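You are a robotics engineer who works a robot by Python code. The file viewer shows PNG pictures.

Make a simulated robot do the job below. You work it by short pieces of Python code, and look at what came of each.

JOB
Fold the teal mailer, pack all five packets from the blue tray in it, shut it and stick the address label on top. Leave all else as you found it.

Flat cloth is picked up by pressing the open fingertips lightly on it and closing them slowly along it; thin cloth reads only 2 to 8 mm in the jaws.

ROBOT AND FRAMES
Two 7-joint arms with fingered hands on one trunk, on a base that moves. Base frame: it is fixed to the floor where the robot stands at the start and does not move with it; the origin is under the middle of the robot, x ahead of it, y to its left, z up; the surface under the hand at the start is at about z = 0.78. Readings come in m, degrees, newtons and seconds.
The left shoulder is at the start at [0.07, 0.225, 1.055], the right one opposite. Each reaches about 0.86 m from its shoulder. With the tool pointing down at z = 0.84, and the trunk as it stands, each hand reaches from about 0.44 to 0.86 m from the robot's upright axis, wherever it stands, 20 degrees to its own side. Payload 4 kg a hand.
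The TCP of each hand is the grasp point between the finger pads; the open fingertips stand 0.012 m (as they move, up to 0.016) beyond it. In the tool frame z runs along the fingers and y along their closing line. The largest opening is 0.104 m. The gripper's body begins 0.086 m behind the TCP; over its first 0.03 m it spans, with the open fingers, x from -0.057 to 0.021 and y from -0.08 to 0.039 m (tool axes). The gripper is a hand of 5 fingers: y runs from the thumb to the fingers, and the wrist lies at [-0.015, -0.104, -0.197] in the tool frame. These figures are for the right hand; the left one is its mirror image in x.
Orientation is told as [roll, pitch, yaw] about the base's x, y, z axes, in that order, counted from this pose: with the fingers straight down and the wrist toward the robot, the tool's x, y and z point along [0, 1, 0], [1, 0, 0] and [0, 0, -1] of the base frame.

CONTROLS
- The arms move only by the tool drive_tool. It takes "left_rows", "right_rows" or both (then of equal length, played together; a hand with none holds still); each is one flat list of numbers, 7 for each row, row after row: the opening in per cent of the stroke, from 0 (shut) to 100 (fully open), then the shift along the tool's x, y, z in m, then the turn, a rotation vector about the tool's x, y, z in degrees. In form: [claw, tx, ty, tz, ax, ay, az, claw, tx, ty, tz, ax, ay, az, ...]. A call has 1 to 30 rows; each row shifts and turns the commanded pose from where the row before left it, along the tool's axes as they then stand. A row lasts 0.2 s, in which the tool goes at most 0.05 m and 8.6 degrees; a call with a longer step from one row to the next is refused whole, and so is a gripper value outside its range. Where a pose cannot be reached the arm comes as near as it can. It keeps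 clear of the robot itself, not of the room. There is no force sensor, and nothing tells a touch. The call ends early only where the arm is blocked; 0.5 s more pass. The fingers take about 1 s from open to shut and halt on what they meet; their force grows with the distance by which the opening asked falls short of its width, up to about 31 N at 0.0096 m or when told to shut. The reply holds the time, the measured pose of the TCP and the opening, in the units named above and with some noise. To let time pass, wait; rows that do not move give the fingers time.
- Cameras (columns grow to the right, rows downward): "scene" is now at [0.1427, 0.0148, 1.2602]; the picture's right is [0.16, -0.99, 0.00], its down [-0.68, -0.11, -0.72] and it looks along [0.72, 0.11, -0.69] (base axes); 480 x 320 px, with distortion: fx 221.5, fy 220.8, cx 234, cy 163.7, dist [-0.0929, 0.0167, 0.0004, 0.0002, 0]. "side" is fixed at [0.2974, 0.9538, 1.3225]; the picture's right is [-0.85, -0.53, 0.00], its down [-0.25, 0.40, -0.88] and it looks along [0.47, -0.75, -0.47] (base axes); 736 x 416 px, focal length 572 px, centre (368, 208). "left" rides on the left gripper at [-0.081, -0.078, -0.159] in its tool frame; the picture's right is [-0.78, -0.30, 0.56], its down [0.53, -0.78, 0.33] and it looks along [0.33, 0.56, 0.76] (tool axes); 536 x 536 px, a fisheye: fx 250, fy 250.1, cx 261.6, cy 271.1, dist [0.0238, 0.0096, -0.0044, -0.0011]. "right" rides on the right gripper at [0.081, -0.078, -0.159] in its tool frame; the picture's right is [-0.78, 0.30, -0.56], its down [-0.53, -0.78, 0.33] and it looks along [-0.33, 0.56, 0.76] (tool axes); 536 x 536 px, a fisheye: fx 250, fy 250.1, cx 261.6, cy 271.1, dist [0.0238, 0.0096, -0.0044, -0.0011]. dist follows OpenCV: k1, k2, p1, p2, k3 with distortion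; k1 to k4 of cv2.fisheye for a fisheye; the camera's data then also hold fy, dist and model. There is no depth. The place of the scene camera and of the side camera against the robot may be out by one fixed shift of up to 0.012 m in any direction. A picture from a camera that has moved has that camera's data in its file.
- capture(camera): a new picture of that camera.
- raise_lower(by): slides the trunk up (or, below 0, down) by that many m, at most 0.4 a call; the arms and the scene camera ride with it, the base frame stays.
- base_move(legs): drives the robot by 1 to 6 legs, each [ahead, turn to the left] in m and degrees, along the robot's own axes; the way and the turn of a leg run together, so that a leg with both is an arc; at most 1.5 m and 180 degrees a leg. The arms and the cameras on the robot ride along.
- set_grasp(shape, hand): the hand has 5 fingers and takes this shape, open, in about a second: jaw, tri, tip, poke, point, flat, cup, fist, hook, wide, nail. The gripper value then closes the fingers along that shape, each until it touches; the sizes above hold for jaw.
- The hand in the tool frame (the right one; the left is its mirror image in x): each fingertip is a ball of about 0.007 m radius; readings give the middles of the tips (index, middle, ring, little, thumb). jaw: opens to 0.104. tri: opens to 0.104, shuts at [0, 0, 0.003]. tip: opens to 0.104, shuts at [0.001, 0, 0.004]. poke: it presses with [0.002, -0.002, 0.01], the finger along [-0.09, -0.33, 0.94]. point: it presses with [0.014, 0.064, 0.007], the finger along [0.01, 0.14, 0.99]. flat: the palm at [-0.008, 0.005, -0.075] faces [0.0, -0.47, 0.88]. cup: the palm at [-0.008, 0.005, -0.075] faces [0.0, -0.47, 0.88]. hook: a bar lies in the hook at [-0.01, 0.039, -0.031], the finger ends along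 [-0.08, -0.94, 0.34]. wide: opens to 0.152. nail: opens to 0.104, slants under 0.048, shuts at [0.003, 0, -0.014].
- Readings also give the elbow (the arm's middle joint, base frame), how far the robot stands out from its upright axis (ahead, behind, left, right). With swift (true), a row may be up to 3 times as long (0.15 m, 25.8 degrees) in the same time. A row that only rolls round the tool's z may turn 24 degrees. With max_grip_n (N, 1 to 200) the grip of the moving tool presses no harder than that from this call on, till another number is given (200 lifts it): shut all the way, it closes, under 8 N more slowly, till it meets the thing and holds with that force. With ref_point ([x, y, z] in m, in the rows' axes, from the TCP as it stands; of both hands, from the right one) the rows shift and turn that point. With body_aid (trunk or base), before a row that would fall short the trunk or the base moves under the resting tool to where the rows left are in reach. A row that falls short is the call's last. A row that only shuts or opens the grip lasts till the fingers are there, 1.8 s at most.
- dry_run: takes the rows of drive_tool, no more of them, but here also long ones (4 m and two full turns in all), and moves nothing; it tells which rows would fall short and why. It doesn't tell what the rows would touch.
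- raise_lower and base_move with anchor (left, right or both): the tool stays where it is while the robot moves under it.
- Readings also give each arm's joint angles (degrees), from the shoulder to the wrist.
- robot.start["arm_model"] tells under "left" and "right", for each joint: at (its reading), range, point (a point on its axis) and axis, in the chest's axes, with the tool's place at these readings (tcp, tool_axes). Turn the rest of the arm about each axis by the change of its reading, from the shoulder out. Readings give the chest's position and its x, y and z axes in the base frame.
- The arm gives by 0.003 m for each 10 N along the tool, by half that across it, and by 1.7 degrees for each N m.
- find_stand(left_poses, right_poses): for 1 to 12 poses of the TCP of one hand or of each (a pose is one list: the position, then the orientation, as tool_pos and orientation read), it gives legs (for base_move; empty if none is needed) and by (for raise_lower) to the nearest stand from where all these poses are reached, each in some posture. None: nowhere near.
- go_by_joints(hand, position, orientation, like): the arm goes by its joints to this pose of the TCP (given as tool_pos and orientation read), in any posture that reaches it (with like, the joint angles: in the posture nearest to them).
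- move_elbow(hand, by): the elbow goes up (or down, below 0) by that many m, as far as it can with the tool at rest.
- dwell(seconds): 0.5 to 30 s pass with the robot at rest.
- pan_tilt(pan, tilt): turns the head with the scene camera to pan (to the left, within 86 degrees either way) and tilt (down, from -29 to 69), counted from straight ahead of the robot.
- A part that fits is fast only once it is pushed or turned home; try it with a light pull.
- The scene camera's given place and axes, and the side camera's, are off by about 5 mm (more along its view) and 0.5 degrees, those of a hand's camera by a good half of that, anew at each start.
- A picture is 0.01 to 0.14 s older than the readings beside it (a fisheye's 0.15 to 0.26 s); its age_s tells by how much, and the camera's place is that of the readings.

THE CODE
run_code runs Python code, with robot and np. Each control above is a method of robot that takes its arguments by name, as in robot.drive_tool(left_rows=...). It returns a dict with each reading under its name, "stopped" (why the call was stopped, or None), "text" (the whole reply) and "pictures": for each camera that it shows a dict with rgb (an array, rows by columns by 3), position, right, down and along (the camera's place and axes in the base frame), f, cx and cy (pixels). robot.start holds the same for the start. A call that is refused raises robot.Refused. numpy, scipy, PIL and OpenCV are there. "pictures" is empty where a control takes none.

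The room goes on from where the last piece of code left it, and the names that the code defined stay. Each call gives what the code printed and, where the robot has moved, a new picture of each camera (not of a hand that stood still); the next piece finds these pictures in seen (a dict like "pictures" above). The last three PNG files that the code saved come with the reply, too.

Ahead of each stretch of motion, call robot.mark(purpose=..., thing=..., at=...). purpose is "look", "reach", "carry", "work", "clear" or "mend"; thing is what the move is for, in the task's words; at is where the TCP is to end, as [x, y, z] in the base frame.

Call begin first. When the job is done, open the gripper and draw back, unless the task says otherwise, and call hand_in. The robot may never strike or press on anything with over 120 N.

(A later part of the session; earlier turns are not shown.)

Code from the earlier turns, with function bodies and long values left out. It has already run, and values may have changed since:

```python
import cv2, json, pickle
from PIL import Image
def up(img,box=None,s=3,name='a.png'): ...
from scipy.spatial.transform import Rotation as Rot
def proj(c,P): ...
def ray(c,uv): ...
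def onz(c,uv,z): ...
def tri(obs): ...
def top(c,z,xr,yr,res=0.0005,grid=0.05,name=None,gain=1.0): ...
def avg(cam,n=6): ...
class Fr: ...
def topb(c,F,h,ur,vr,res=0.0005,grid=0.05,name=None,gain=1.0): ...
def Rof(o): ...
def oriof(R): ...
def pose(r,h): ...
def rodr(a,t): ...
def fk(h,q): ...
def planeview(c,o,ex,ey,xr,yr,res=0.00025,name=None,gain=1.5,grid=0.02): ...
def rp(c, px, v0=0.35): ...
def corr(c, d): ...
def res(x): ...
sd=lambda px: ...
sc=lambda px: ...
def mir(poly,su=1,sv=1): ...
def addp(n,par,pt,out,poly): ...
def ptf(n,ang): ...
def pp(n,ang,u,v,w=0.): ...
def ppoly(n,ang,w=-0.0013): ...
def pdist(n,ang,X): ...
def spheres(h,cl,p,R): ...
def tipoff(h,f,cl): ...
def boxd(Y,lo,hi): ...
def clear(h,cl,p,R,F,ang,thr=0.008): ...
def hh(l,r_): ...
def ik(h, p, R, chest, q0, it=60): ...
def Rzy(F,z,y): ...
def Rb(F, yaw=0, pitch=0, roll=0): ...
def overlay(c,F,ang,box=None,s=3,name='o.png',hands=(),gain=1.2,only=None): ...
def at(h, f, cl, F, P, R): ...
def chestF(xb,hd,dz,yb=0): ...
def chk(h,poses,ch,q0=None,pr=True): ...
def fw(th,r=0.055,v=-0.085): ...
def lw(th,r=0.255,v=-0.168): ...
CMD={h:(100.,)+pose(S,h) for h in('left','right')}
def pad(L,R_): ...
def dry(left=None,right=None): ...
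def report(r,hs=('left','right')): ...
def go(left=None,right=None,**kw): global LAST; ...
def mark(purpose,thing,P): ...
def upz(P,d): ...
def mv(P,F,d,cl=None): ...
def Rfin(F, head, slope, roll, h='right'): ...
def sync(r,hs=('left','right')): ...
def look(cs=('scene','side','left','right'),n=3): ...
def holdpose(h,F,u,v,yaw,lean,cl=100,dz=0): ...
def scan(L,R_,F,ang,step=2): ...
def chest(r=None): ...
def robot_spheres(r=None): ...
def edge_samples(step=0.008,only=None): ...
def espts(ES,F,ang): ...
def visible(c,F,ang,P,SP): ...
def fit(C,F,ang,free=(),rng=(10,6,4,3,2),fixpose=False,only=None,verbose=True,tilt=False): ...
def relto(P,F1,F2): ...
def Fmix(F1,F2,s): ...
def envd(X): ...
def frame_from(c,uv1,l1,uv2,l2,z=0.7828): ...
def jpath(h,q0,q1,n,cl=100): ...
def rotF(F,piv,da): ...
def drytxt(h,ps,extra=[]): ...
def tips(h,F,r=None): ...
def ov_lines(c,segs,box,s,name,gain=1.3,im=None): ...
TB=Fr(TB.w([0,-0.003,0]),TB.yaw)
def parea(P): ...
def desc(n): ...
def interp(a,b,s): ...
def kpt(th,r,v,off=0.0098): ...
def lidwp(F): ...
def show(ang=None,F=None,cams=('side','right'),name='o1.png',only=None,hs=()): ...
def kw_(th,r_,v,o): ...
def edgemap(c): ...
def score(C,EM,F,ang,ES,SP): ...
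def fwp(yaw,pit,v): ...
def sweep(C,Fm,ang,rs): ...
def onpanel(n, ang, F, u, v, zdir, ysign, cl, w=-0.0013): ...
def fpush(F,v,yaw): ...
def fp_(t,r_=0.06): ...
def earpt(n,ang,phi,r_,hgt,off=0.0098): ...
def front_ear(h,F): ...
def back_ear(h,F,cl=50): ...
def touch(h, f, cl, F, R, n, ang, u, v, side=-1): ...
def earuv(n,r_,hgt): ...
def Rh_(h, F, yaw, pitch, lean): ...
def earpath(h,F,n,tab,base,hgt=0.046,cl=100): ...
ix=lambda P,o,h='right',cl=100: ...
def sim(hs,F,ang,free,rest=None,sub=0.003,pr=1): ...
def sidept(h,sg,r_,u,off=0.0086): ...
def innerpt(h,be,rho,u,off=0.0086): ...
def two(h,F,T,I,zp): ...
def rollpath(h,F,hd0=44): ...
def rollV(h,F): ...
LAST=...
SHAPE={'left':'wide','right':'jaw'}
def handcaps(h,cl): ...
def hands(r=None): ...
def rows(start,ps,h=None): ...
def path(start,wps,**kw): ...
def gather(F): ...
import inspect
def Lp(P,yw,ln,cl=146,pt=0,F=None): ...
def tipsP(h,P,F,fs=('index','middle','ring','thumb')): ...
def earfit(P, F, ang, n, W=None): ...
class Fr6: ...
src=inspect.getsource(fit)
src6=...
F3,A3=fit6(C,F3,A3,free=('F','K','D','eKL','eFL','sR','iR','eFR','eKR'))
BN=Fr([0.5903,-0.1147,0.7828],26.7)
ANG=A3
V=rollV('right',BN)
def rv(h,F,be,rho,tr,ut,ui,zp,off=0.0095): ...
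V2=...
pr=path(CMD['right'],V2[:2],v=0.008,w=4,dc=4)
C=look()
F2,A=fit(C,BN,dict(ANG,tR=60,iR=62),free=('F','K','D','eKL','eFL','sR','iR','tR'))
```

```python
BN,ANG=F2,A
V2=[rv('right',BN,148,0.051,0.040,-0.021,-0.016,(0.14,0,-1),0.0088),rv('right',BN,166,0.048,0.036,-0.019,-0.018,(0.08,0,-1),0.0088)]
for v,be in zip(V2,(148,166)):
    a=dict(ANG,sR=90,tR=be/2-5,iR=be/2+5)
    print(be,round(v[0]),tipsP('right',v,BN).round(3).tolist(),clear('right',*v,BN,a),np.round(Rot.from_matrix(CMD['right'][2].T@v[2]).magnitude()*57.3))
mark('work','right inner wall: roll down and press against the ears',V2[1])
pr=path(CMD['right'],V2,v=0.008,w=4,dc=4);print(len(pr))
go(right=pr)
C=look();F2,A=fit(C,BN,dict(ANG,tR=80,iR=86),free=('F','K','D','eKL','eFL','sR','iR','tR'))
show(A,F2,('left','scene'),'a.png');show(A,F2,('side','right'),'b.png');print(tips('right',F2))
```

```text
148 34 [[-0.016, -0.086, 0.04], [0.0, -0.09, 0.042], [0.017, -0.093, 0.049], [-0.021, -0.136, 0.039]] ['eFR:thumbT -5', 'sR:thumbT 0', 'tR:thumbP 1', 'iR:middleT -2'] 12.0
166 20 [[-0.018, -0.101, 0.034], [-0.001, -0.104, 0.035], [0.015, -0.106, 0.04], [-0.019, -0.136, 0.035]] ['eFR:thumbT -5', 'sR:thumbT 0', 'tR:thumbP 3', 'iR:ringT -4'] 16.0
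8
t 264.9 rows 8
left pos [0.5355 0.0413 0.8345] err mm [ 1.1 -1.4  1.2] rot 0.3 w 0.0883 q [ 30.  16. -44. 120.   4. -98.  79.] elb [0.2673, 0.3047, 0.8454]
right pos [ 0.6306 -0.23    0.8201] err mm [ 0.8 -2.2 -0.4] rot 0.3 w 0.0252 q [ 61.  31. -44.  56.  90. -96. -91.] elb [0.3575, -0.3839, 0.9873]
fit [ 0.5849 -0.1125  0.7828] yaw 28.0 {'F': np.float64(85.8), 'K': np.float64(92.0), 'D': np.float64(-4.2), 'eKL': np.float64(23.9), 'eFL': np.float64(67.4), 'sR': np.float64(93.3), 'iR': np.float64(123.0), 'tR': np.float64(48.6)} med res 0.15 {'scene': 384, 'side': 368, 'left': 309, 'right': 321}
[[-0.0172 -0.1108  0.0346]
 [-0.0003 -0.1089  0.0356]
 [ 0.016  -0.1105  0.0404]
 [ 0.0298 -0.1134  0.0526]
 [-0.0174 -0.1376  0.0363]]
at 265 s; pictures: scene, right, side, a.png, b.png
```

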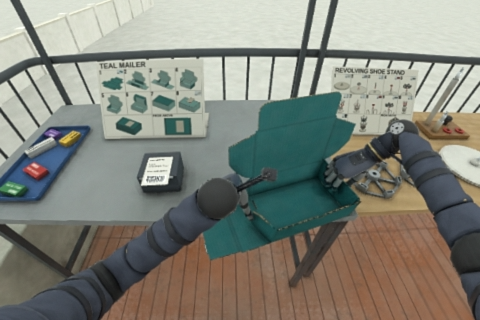

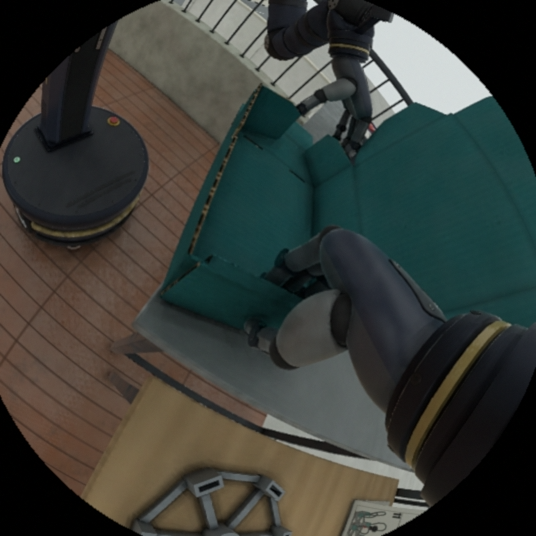

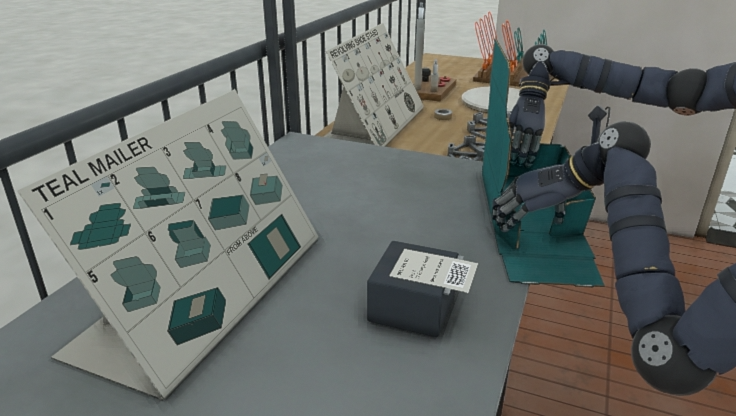

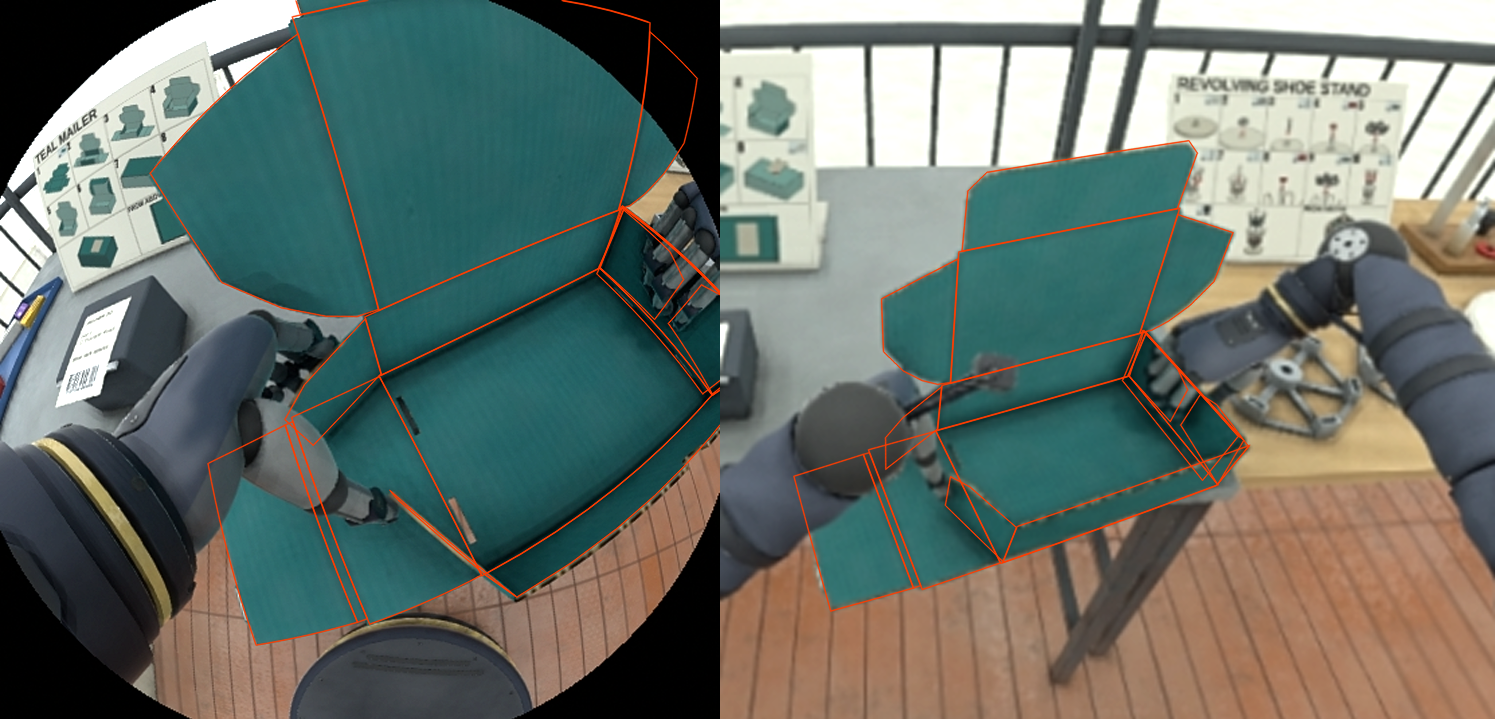

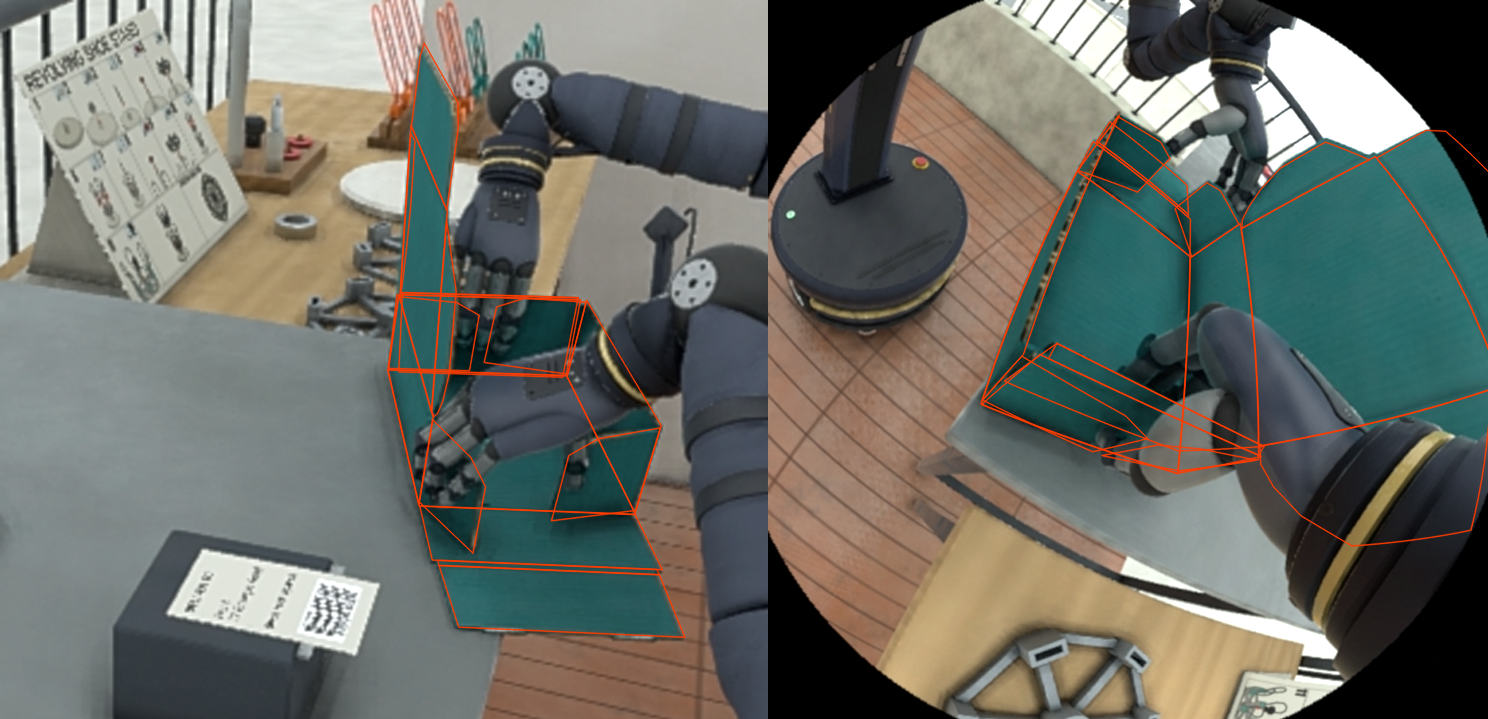

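```python
print(LAST['text'])
BN,ANG=F2,A
P0=CMD['right']
P1=mv((12,P0[1],P0[2]),BN,[0,-0.0005,0]);P2=mv(P1,BN,[0,-0.001,-0.001],cl=0)
mark('work','right inner wall: press out against the ears and down',P2)
r=go(right=[P1,P2,P2],max_grip_n=12)
print(r['text'])
C=look();F2,A=fit(C,BN,dict(ANG),free=('F','K','D','eKL','eFL','sR','iR','tR'));print(tips('right',F2))
Image.fromarray(np.hstack([up(C['right']['rgb'][200:400,130:330],4),up(C['left']['rgb'][130:330,336:536],4)])).save('a.png')
```

```text
time: 264.9
left_tool_pos: [0.5355, 0.0413, 0.8345]
left_orientation: [-22.3, 0.1, 23.8]
left_width: 0.0883
left_shape: wide
left_fingertips: [[-0.0048, 0.0497, 0.0038], [0.011, 0.0501, 0.0038], [0.0265, 0.0445, 0.0002], [0.0415, 0.0447, -0.0122], [0.0003, -0.0508, 0.0028]]
left_joint angles: [30.0, 16.3, -43.8, 119.9, 4.4, -98.3, 78.9]
left_elbow: [0.2673, 0.3047, 0.8454]
right_tool_pos: [0.6306, -0.23, 0.8201]
right_orientation: [-4.5, -0.5, 107.0]
right_width: 0.0252
right_shape: jaw
right_fingertips: [[0.0053, 0.0136, 0.0024], [-0.0109, 0.0187, 0.0027], [-0.0276, 0.0203, -0.0008], [-0.0426, 0.0202, -0.0118], [0.0003, -0.0127, 0.0009]]
right_joint angles: [60.6, 30.6, -43.5, 56.1, 90.1, -96.0, -91.3]
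right_elbow: [0.3575, -0.3839, 0.9873]
right joints allow a turn about the tool's z of: [170.0, -80.0]
trunk travel left (down, up): [-0.609, 0.331]
robot x, y, heading: [0.0281, -0.0007, 0.2]
stands out: [0.685, 0.27, 0.377, 0.458]
chest position: [0.0258, -0.0006, 1.114]
chest axes: [[1.0, 0.0002, 0.0], [-0.0002, 1.0, 0.0001], [0.0, -0.0001, 1.0]]
head pan, tilt: [9.0, 43.6]
t 266.4 rows 3
left pos [0.5353 0.0414 0.8348] err mm [ 0.9 -1.3  1.5] rot 0.4 w 0.088 q [ 30.  16. -44. 120.   4. -98.  79.] elb [0.2673, 0.3047, 0.8454]
right pos [ 0.6322 -0.2293  0.8202] err mm [ 1.7 -0.2  0.7] rot 0.5 w 0.0141 q [ 61.  30. -44.  56.  90. -96. -92.] elb [0.3583, -0.3782, 0.9844]
time: 266.4
left_tool_pos: [0.5353, 0.0414, 0.8348]
left_orientation: [-22.4, 0.1, 23.9]
left_width: 0.088
left_shape: wide
left_fingertips: [[-0.0064, 0.0507, 0.0043], [0.011, 0.0501, 0.0038], [0.0265, 0.0445, 0.0002], [0.0415, 0.0447, -0.0122], [0.0003, -0.0508, 0.0028]]
left_joint angles: [30.0, 16.3, -43.8, 119.9, 4.4, -98.3, 78.9]
left_elbow: [0.2673, 0.3047, 0.8454]
right_tool_pos: [0.6322, -0.2293, 0.8202]
right_orientation: [-4.4, -0.5, 107.2]
right_width: 0.0141
right_shape: jaw
right_fingertips: [[0.0059, 0.0098, 0.0033], [-0.0113, 0.0132, 0.0034], [-0.0274, 0.0149, -0.0001], [-0.0418, 0.0181, -0.0123], [0.0001, -0.0094, 0.002]]
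right_joint angles: [60.8, 30.4, -43.6, 55.6, 90.1, -96.1, -91.7]
right_elbow: [0.3583, -0.3782, 0.9844]
right joints allow a turn about the tool's z of: [170.0, -80.0]
trunk travel left (down, up): [-0.609, 0.331]
robot x, y, heading: [0.0281, -0.0007, 0.2]
stands out: [0.686, 0.27, 0.377, 0.457]
chest position: [0.0255, -0.0004, 1.114]
chest axes: [[1.0, 0.0004, 0.0003], [-0.0004, 1.0, -0.0001], [-0.0003, 0.0001, 1.0]]
head pan, tilt: [9.0, 43.6]
fit [ 0.5852 -0.1126  0.7828] yaw 28.0 {'F': np.float64(86.0), 'K': np.float64(91.8), 'D': np.float64(-4.0), 'eKL': np.float64(22.9), 'eFL': np.float64(67.5), 'sR': np.float64(93.7), 'iR': np.float64(123.6), 'tR': np.float64(49.0)} med res 0.17 {'scene': 393, 'side': 364, 'left': 313, 'right': 313}
[[-0.017  -0.1143  0.0337]
 [ 0.0005 -0.1142  0.035 ]
 [ 0.0163 -0.1156  0.0397]
 [ 0.0301 -0.1151  0.053 ]
 [-0.015  -0.1343  0.0353]]
Traceback (most recent call last):
  File "code86", line 9, in <module>
    Image.fromarray(np.hstack([up(C['right']['rgb'][200:400,130:330],4),up(C['left']['rgb'][130:330,336:536],4)])).save('a.png')
                               ~~^^^^^^^^^^^^^^^^^^^^^^^^^^^^^^^^^^^^^^
  File "code1", line 12, in up
    x0,y0,x1,y1=box; img=img[y0:y1,x0:x1]
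    ^^^^^^^^^^^
TypeError: cannot unpack non-iterable int object
at 266 s; pictures: scene, right, side
```

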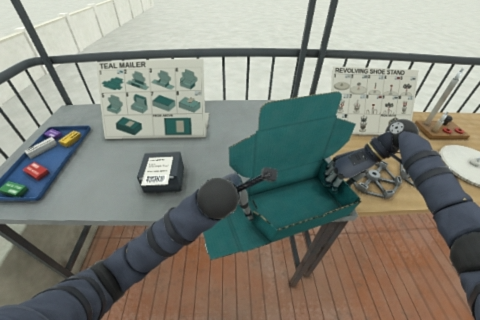

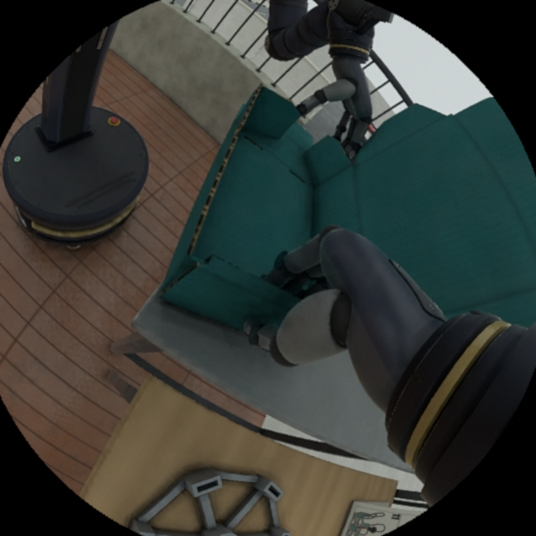

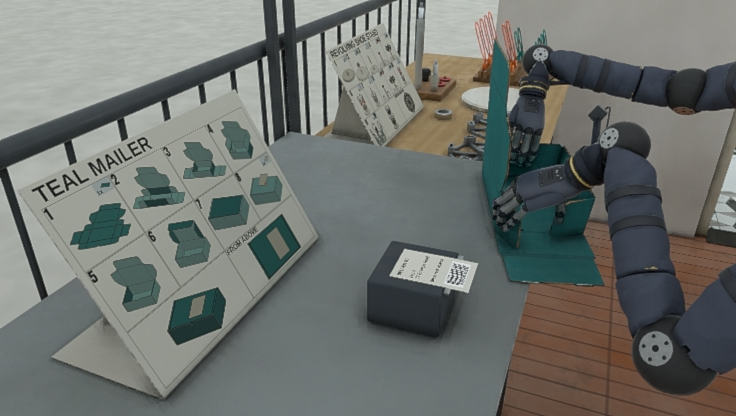

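```python
def zoom(c,box,s=6,gain=2.0,gam=0.7):
    x0,y0,x1,y1=box;im=cv2.resize(np.ascontiguousarray(c['rgb'][y0:y1,x0:x1]),None,fx=s,fy=s,interpolation=cv2.INTER_CUBIC).astype(float)
    return np.clip(255*(np.clip(im*gain,0,255)/255)**gam,0,255).astype(np.uint8)
C=look(n=6)
Image.fromarray(np.hstack([zoom(C['right'],(150,220,280,350),6,2.2),zoom(C['left'],(426,150,536,306),5,2.2)])).save('a.png')
Image.fromarray(np.hstack([zoom(C['side'],(490,125,590,205),9,1.8),zoom(C['scene'],(305,145,365,225),9,1.5)])).save('b.png')
```

```text
at 266 s; pictures: a.png, b.png
```

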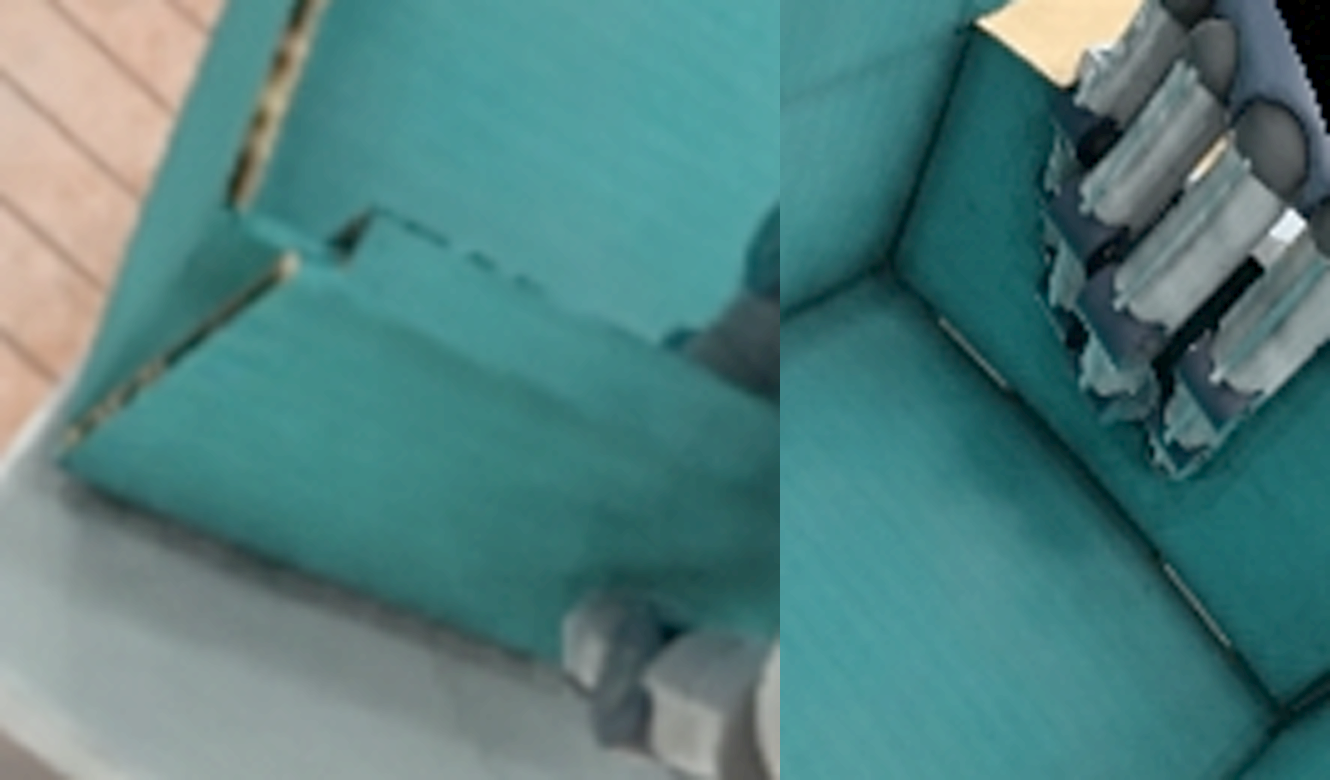

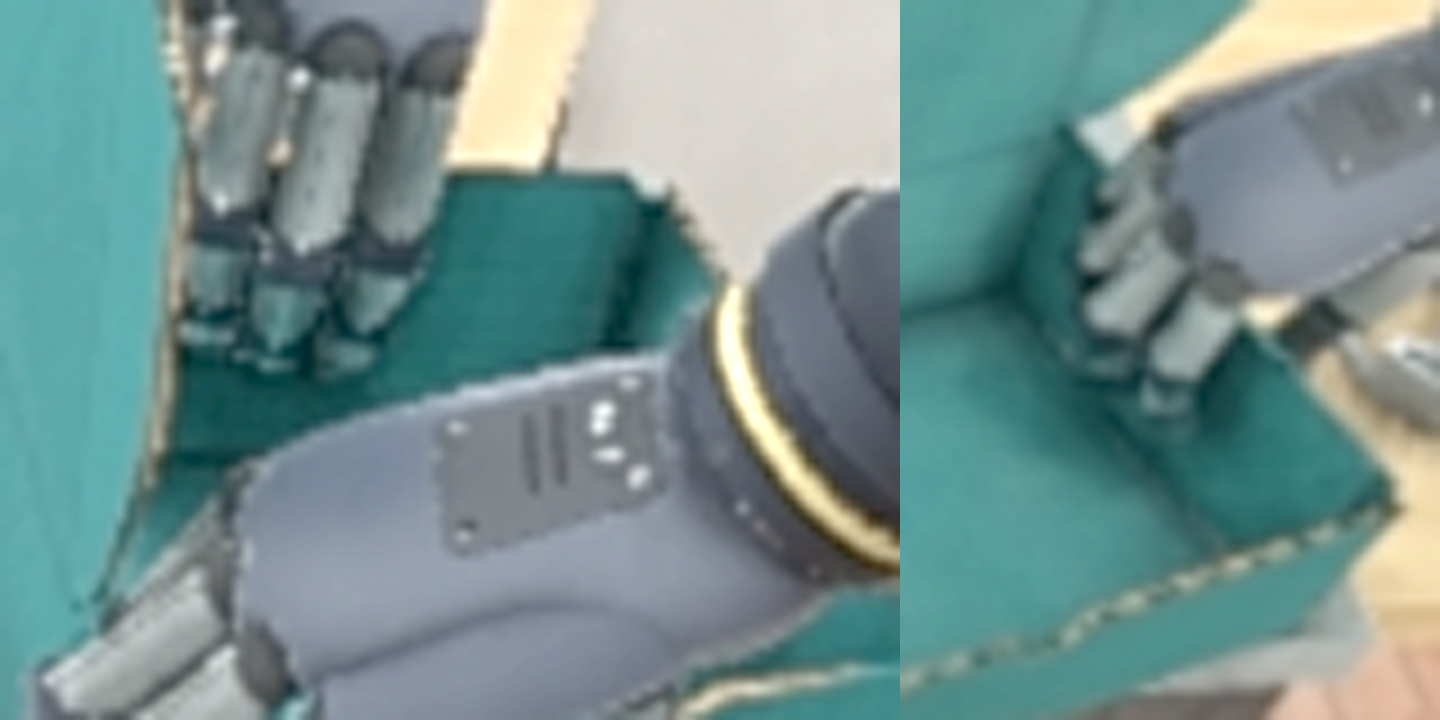

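```python
BN=F2;ANG=A
for uv in [(940,320),(1008,390),(1165,565),(1230,645)]:
    q=((uv[0]-780+0.5)/5-0.5+426,(uv[1]+0.5)/5-0.5+150)
    print([BN.l(onz(C['left'],q,0.7828+h)[0]).round(4) for h in(0,0.002,0.004)])
print(BN.l(C['left']['position']))
im=topb(C['left'],BN,0,(-0.1,0.1),(-0.16,0.16),res=0.00025,grid=None,gain=2.5);
for v in(0.122,-0.122,0.1275,-0.1275):
    c=int(round((0.16-v)/0.00025));im[::12,c]=(255,0,0)
Image.fromarray(im).save('a.png')
```

```text
[array([ 0.0545, -0.1211,  0.    ]), array([ 0.0536, -0.1187,  0.002 ]), array([ 0.0527, -0.1164,  0.004 ])]
[array([ 0.0279, -0.1207,  0.    ]), array([ 0.0272, -0.1183,  0.002 ]), array([ 0.0265, -0.116 ,  0.004 ])]
[array([-0.0326, -0.1211,  0.    ]), array([-0.0328, -0.1187,  0.002 ]), array([-0.033 , -0.1164,  0.004 ])]
[array([-0.0583, -0.1216,  0.    ]), array([-0.0582, -0.1192,  0.002 ]), array([-0.0582, -0.1169,  0.004 ])]
[-0.0513  0.15    0.2327]
at 266 s; pictures: a.png
```

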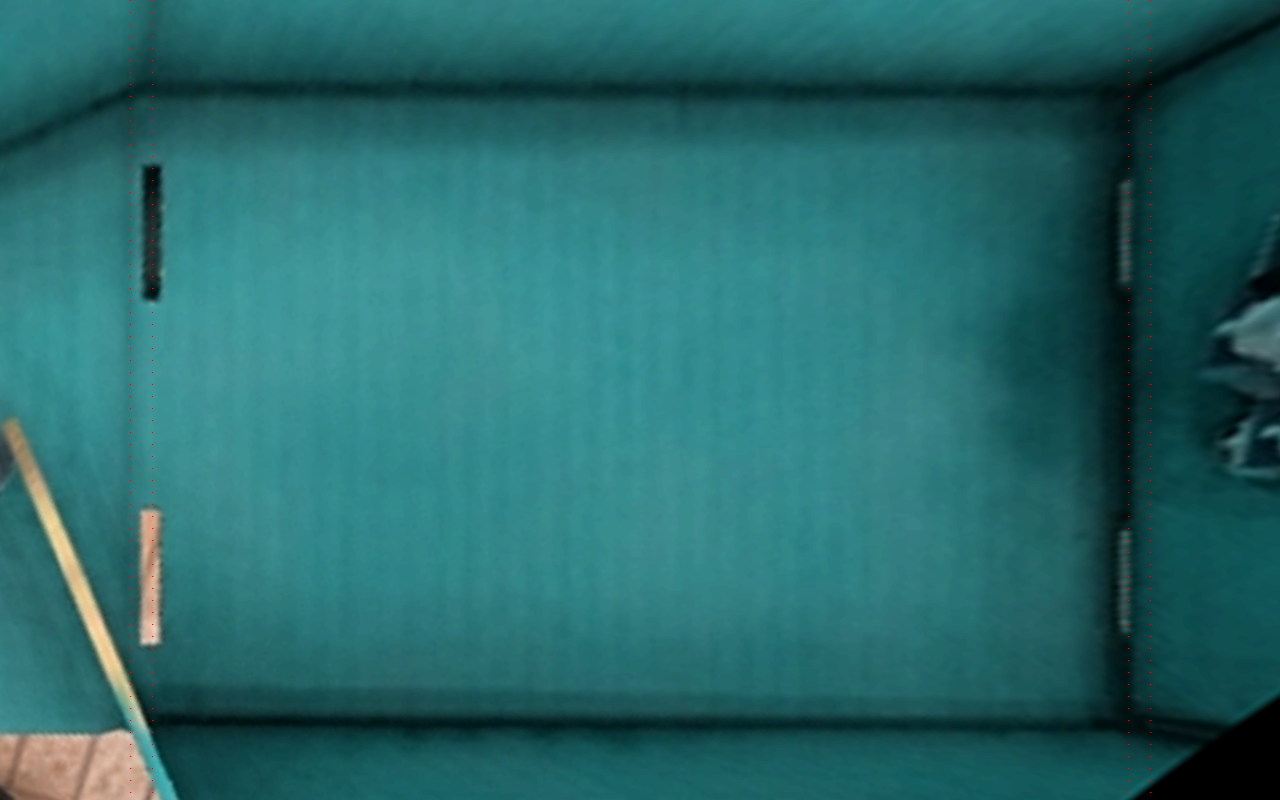

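```python
def TBF(u,v,yaw): return Fr(np.r_[TB.w([u,v,0])[:2],0.7828],yaw)
print(TB.l(BN.o))
BT=TBF(0.088,0.185,21);print(BT.o)
def earpt(n,e,r_,hgt,off=0.0088):
    a=np.radians(e);s=-1 if n[1]=='F' else 1;sv=1 if n[2]=='L' else -1
    return np.array([s*(0.0835-r_*np.sin(a)+off*np.cos(a)),sv*(0.1255+r_*np.cos(a)+off*np.sin(a)),hgt])
def ears2(F,eF,eK,rF,rK,ln,hg=0.046):
    return two('left',F,earpt('eFL',eF,rF,hg),earpt('eKL',eK,rK,hg),np.array([0,-np.sin(np.radians(ln)),-np.cos(np.radians(ln))]))
print(tipsP('left',CMD['left'],BN))
tab=[(72,48,0.056,0.040,19),(84,78,0.054,0.050,16),(108,108,0.053,0.052,13),(132,132,0.053,0.053,12),(150,150,0.053,0.053,12)]
E=[ears2(BT,*t) for t in tab]
for t,e in zip(tab,E):
    a=dict(ANG,F=88,K=90,D=0,eFL=t[0],eKL=t[1]);print(t,round(e[0]),tipsP('left',e,BT).round(3).tolist(),clear('left',*e,BT,a),hh(e,relto(CMD['right'],BN,BT)))
pl=[relto(CMD['left'],BN,Fmix(BN,BT,s)) for s in np.linspace(0,1,8)[1:]]
pr=[upz(relto(CMD['right'],BN,Fmix(BN,BT,s)),0.001) for s in np.linspace(0,1,8)[1:]]
print(drytxt('left',pl+E),drytxt('right',pr))
chk('right',pr[-1:],chest(),LAST['right_joint angles']);chk('left',pl[-1:]+E,chest(),LAST['left_joint angles'])
```

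```text
[0.0414 0.1768 0.0028]
[ 0.6295 -0.096   0.7828]
[[ 0.0865  0.1501  0.05  ]
 [ 0.0876  0.1654  0.0427]
 [ 0.0899  0.1826  0.04  ]
 [-0.0312  0.1645  0.0487]]
(72, 48, 0.056, 0.04, 19) 75 [[0.06, 0.159, 0.046], [0.057, 0.174, 0.04], [0.056, 0.192, 0.038], [-0.033, 0.151, 0.046]] ['eFL:thumbT -0', 'eKL:indexT 0'] cam-palm 210
(84, 78, 0.054, 0.05, 16) 50 [[0.036, 0.144, 0.046], [0.034, 0.16, 0.041], [0.032, 0.178, 0.04], [-0.031, 0.14, 0.046]] ['eFL:thumbT 0', 'eKL:indexT 0'] cam-palm 191
(108, 108, 0.053, 0.052, 13) 45 [[0.031, 0.118, 0.046], [0.03, 0.134, 0.042], [0.029, 0.152, 0.042], [-0.03, 0.117, 0.046]] ['eFL:thumbM 1', 'eKL:indexT 0'] cam-palm 167
(132, 132, 0.053, 0.053, 12) 59 [[0.038, 0.097, 0.046], [0.037, 0.113, 0.042], [0.037, 0.131, 0.042], [-0.038, 0.097, 0.046]] ['eFL:thumbM 1', 'eKL:indexM -1'] cam-palm 150
(150, 150, 0.053, 0.053, 12) 81 [[0.049, 0.084, 0.046], [0.048, 0.1, 0.042], [0.048, 0.118, 0.042], [-0.049, 0.084, 0.046]] ['eFL:thumbT 2', 'eKL:indexM -1'] cam-palm 142
every row is in reach every row is in reach
   [ 63.  27. -44.  50.  88. -92. -88.] err 0 mm 0 deg elbow [ 0.37 -0.36  0.99]
   [ 35.  19. -39. 109.  15. -87.  68.] err 0 mm 0 deg elbow [0.29 0.32 0.86]
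   [ 35.  14. -42. 109.   4. -99.  79.] err 0 mm 0 deg elbow [0.29 0.29 0.86]
   [  37.   11.  -45.  107.    2. -103.   79.] err 0 mm 0 deg elbow [0.3  0.27 0.86]
   [  40.    7.  -47.  102.    3. -103.   77.] err 0 mm 0 deg elbow [0.32 0.25 0.87]
   [  42.    5.  -49.   98.    2. -102.   76.] err 0 mm 0 deg elbow [0.33 0.24 0.88]
   [  43.    3.  -49.   96.    2. -101.   76.] err 0 mm 0 deg elbow [0.33 0.23 0.88]
at 266 s; pictures: scene, side
```

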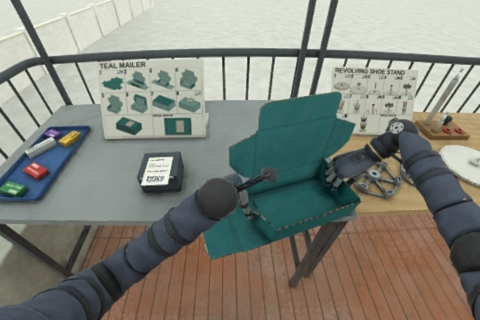

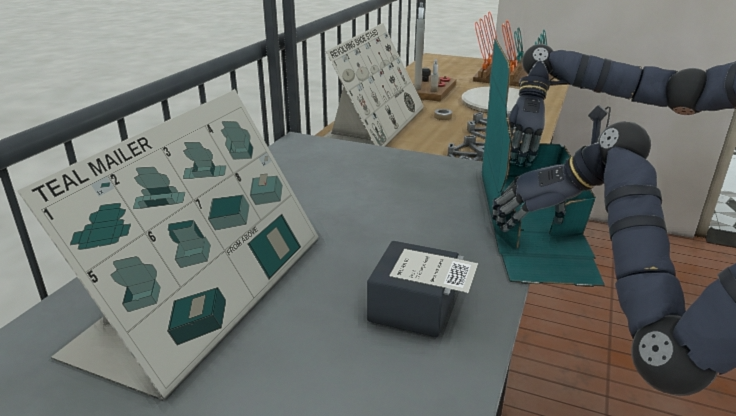

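```python
ss=[0.06,0.2,0.38,0.58,0.77,0.92,1.0]
pl=[relto(CMD['left'],BN,Fmix(BN,BT,s)) for s in ss]
pr=[upz(relto(CMD['right'],BN,Fmix(BN,BT,s)),0.001) for s in ss]
mark('carry','mailer: slide back onto the table',pr[-1])
go(left=pl,right=pr,max_grip_n=20)
C=look();F2,A=fit(C,BT,dict(ANG),free=('F','K','D','eKL','eFL','sR','iR','tR'),rng=(14,10,6,4,3,2))
show(A,F2,('left','scene'),'a.png');show(A,F2,('side','right'),'b.png');print(tips('right',F2),tips('left',F2))
```

```text
t 268.2 rows 7
left pos [0.6003 0.0649 0.833 ] err mm [ 2.2  0.5 -0.3] rot 0.3 w 0.088 q [ 36.  19. -39. 108.  16. -87.  69.] elb [0.2899, 0.3271, 0.8646]
right pos [ 0.6609 -0.2189  0.821 ] err mm [ 0.7 -1.8  0.5] rot 0.7 w 0.0112 q [ 64.  26. -44.  48.  88. -92. -89.] elb [0.3734, -0.3596, 0.9937]
fit [ 0.6308 -0.0962  0.7828] yaw 20.6 {'F': np.float64(85.4), 'K': np.float64(92.0), 'D': np.float64(-4.1), 'eKL': np.float64(27.3), 'eFL': np.float64(64.9), 'sR': np.float64(94.0), 'iR': np.float64(124.5), 'tR': np.float64(50.3)} med res 0.18 {'scene': 435, 'side': 351, 'left': 326, 'right': 297}
[[-0.0179 -0.1163  0.0358]
 [-0.0015 -0.1158  0.0357]
 [ 0.0149 -0.1158  0.04  ]
 [ 0.0288 -0.1163  0.0544]
 [-0.0173 -0.134   0.0365]] [[ 0.0785  0.1513  0.0479]
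 [ 0.0787  0.1669  0.0423]
 [ 0.0742  0.183   0.0399]
 [ 0.0756  0.2015  0.0457]
 [-0.0226  0.1641  0.0478]]
at 268 s; pictures: scene, right, left, side, a.png, b.png
```

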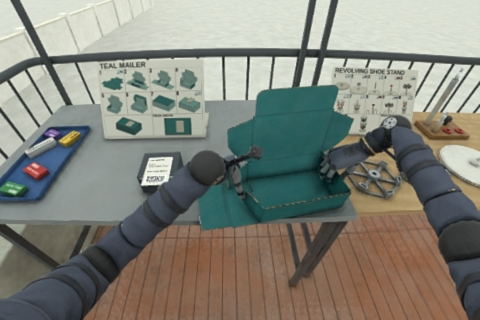

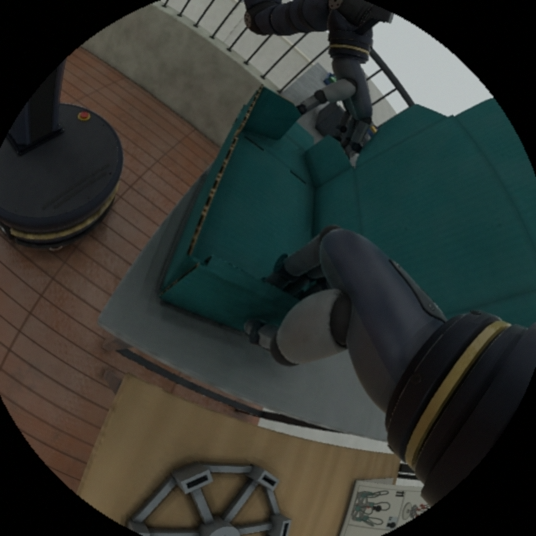

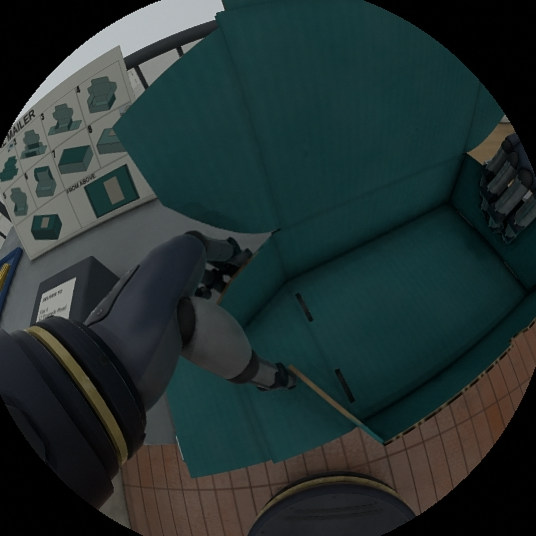

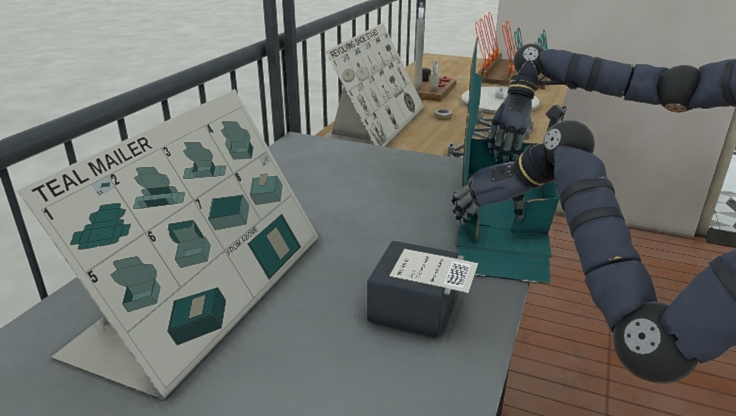

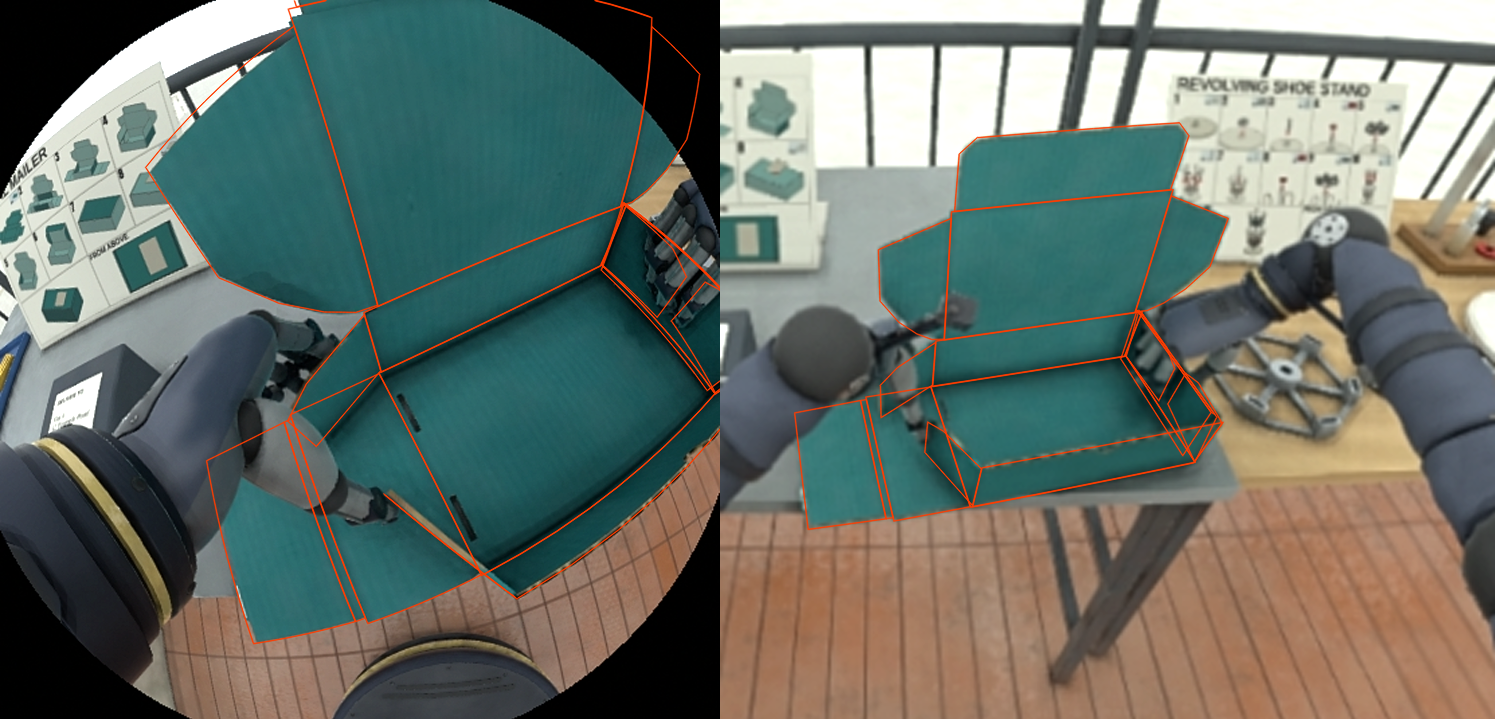

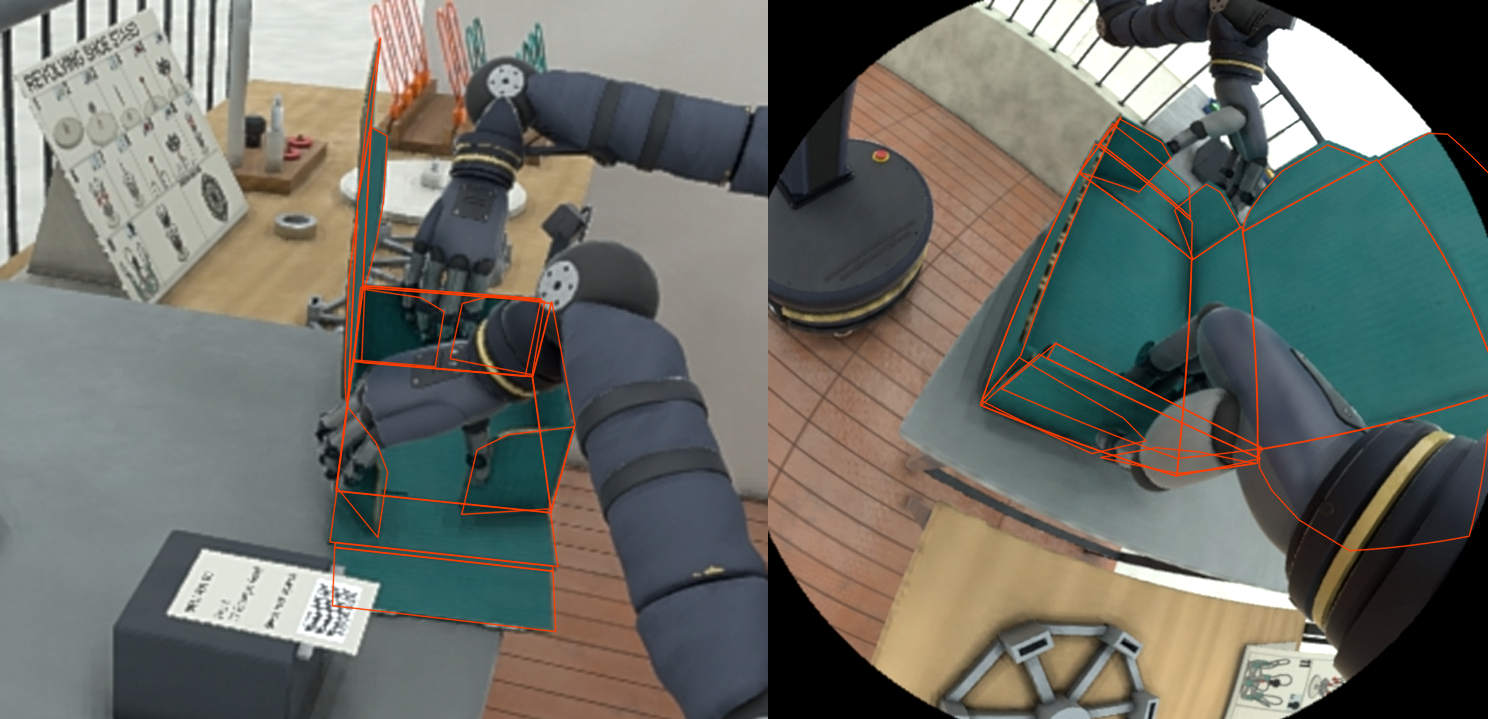

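```python
BN,ANG=F2,A
print(CMD['left'][0], rows(CMD['left'],[CMD['left']]))
print(LAST['text'][:500])
```

```text
100.0 [68.4931506849315, 0.0, 0.0, 0.0, 0.0, 0.0, 0.0]
time: 268.2
left_tool_pos: [0.6003, 0.0649, 0.833]
left_orientation: [-22.0, 0.3, 16.8]
left_width: 0.088
left_shape: wide
left_fingertips: [[-0.0056, 0.0509, 0.0045], [0.011, 0.0501, 0.0038], [0.0265, 0.0445, 0.0002], [0.0415, 0.0447, -0.0122], [0.0003, -0.0508, 0.0028]]
left_joint angles: [35.5, 19.4, -39.2, 108.2, 15.7, -86.6, 68.7]
left_elbow: [0.2899, 0.3271, 0.8646]
right_tool_pos: [0.6609, -0.2189, 0.821]
right_orientation: [-4.5, -0.3, 100.4]
right_width: 0.0112
right_shape: jaw
right_fi
at 268 s; pictures: none, as the robot has not moved
```

```python
tab=[(68,45,0.056,0.040,19),(82,76,0.054,0.050,16),(108,108,0.053,0.052,13),(134,134,0.053,0.053,12),(150,150,0.053,0.053,12)]
E=[ears2(BN,*t) for t in tab]
mark('work','left ears: fold in',E[3])
r=robot.set_grasp(shape='jaw',hand='left');SHAPE['left']='jaw';CMD['left']=(100.,)+CMD['left'][1:];print(r['time'],r['left_width'],r['right_width'],r['left_tool_pos'],r['right_tool_pos'])
pl=path(CMD['left'],E[:4],v=0.010,w=5,dc=9);print(len(pl),[round(p[0]) for p in pl])
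go(left=pl)
C=look();F2,A=fit(C,BN,dict(ANG,eFL=134,eKL=134),free=('F','K','D','eKL','eFL','sR','tR'))
show(A,F2,('left','scene'),'a.png');show(A,F2,('side','right'),'b.png');print(tips('left',F2))
```

```text
269.1 0.1013 0.0112 [0.6001, 0.0648, 0.8333] [0.6609, -0.219, 0.821]
11 [92, 83, 74, 65, 56, 51, 47, 45, 45, 51, 61]
t 271.8 rows 11
left pos [ 0.5976 -0.0039  0.8325] err mm [1.4 0.  1.5] rot 0.3 w 0.0683 q [  45.    6.  -52.   97.    6. -102.   79.] elb [0.3372, 0.2468, 0.8901]
right pos [ 0.6612 -0.2194  0.8209] err mm [ 1.  -2.3  0.4] rot 0.6 w 0.0113 q [ 64.  26. -44.  49.  88. -92. -89.] elb [0.3714, -0.3577, 0.9921]
fit [ 0.6324 -0.097   0.7828] yaw 19.1 {'F': np.float64(88.2), 'K': np.float64(92.6), 'D': np.float64(-4.6), 'eKL': np.float64(129.0), 'eFL': np.float64(135.5), 'sR': np.float64(93.4), 'tR': np.float64(48.8)} med res 0.21 {'scene': 306, 'side': 361, 'left': 222, 'right': 251}
[[ 0.0395  0.0975  0.0465]
 [ 0.0342  0.1127  0.0439]
 [ 0.0332  0.13    0.0436]
 [ 0.0338  0.1492  0.0523]
 [-0.0451  0.0929  0.0466]]
at 273 s; pictures: scene, left, side, a.png, b.png
```

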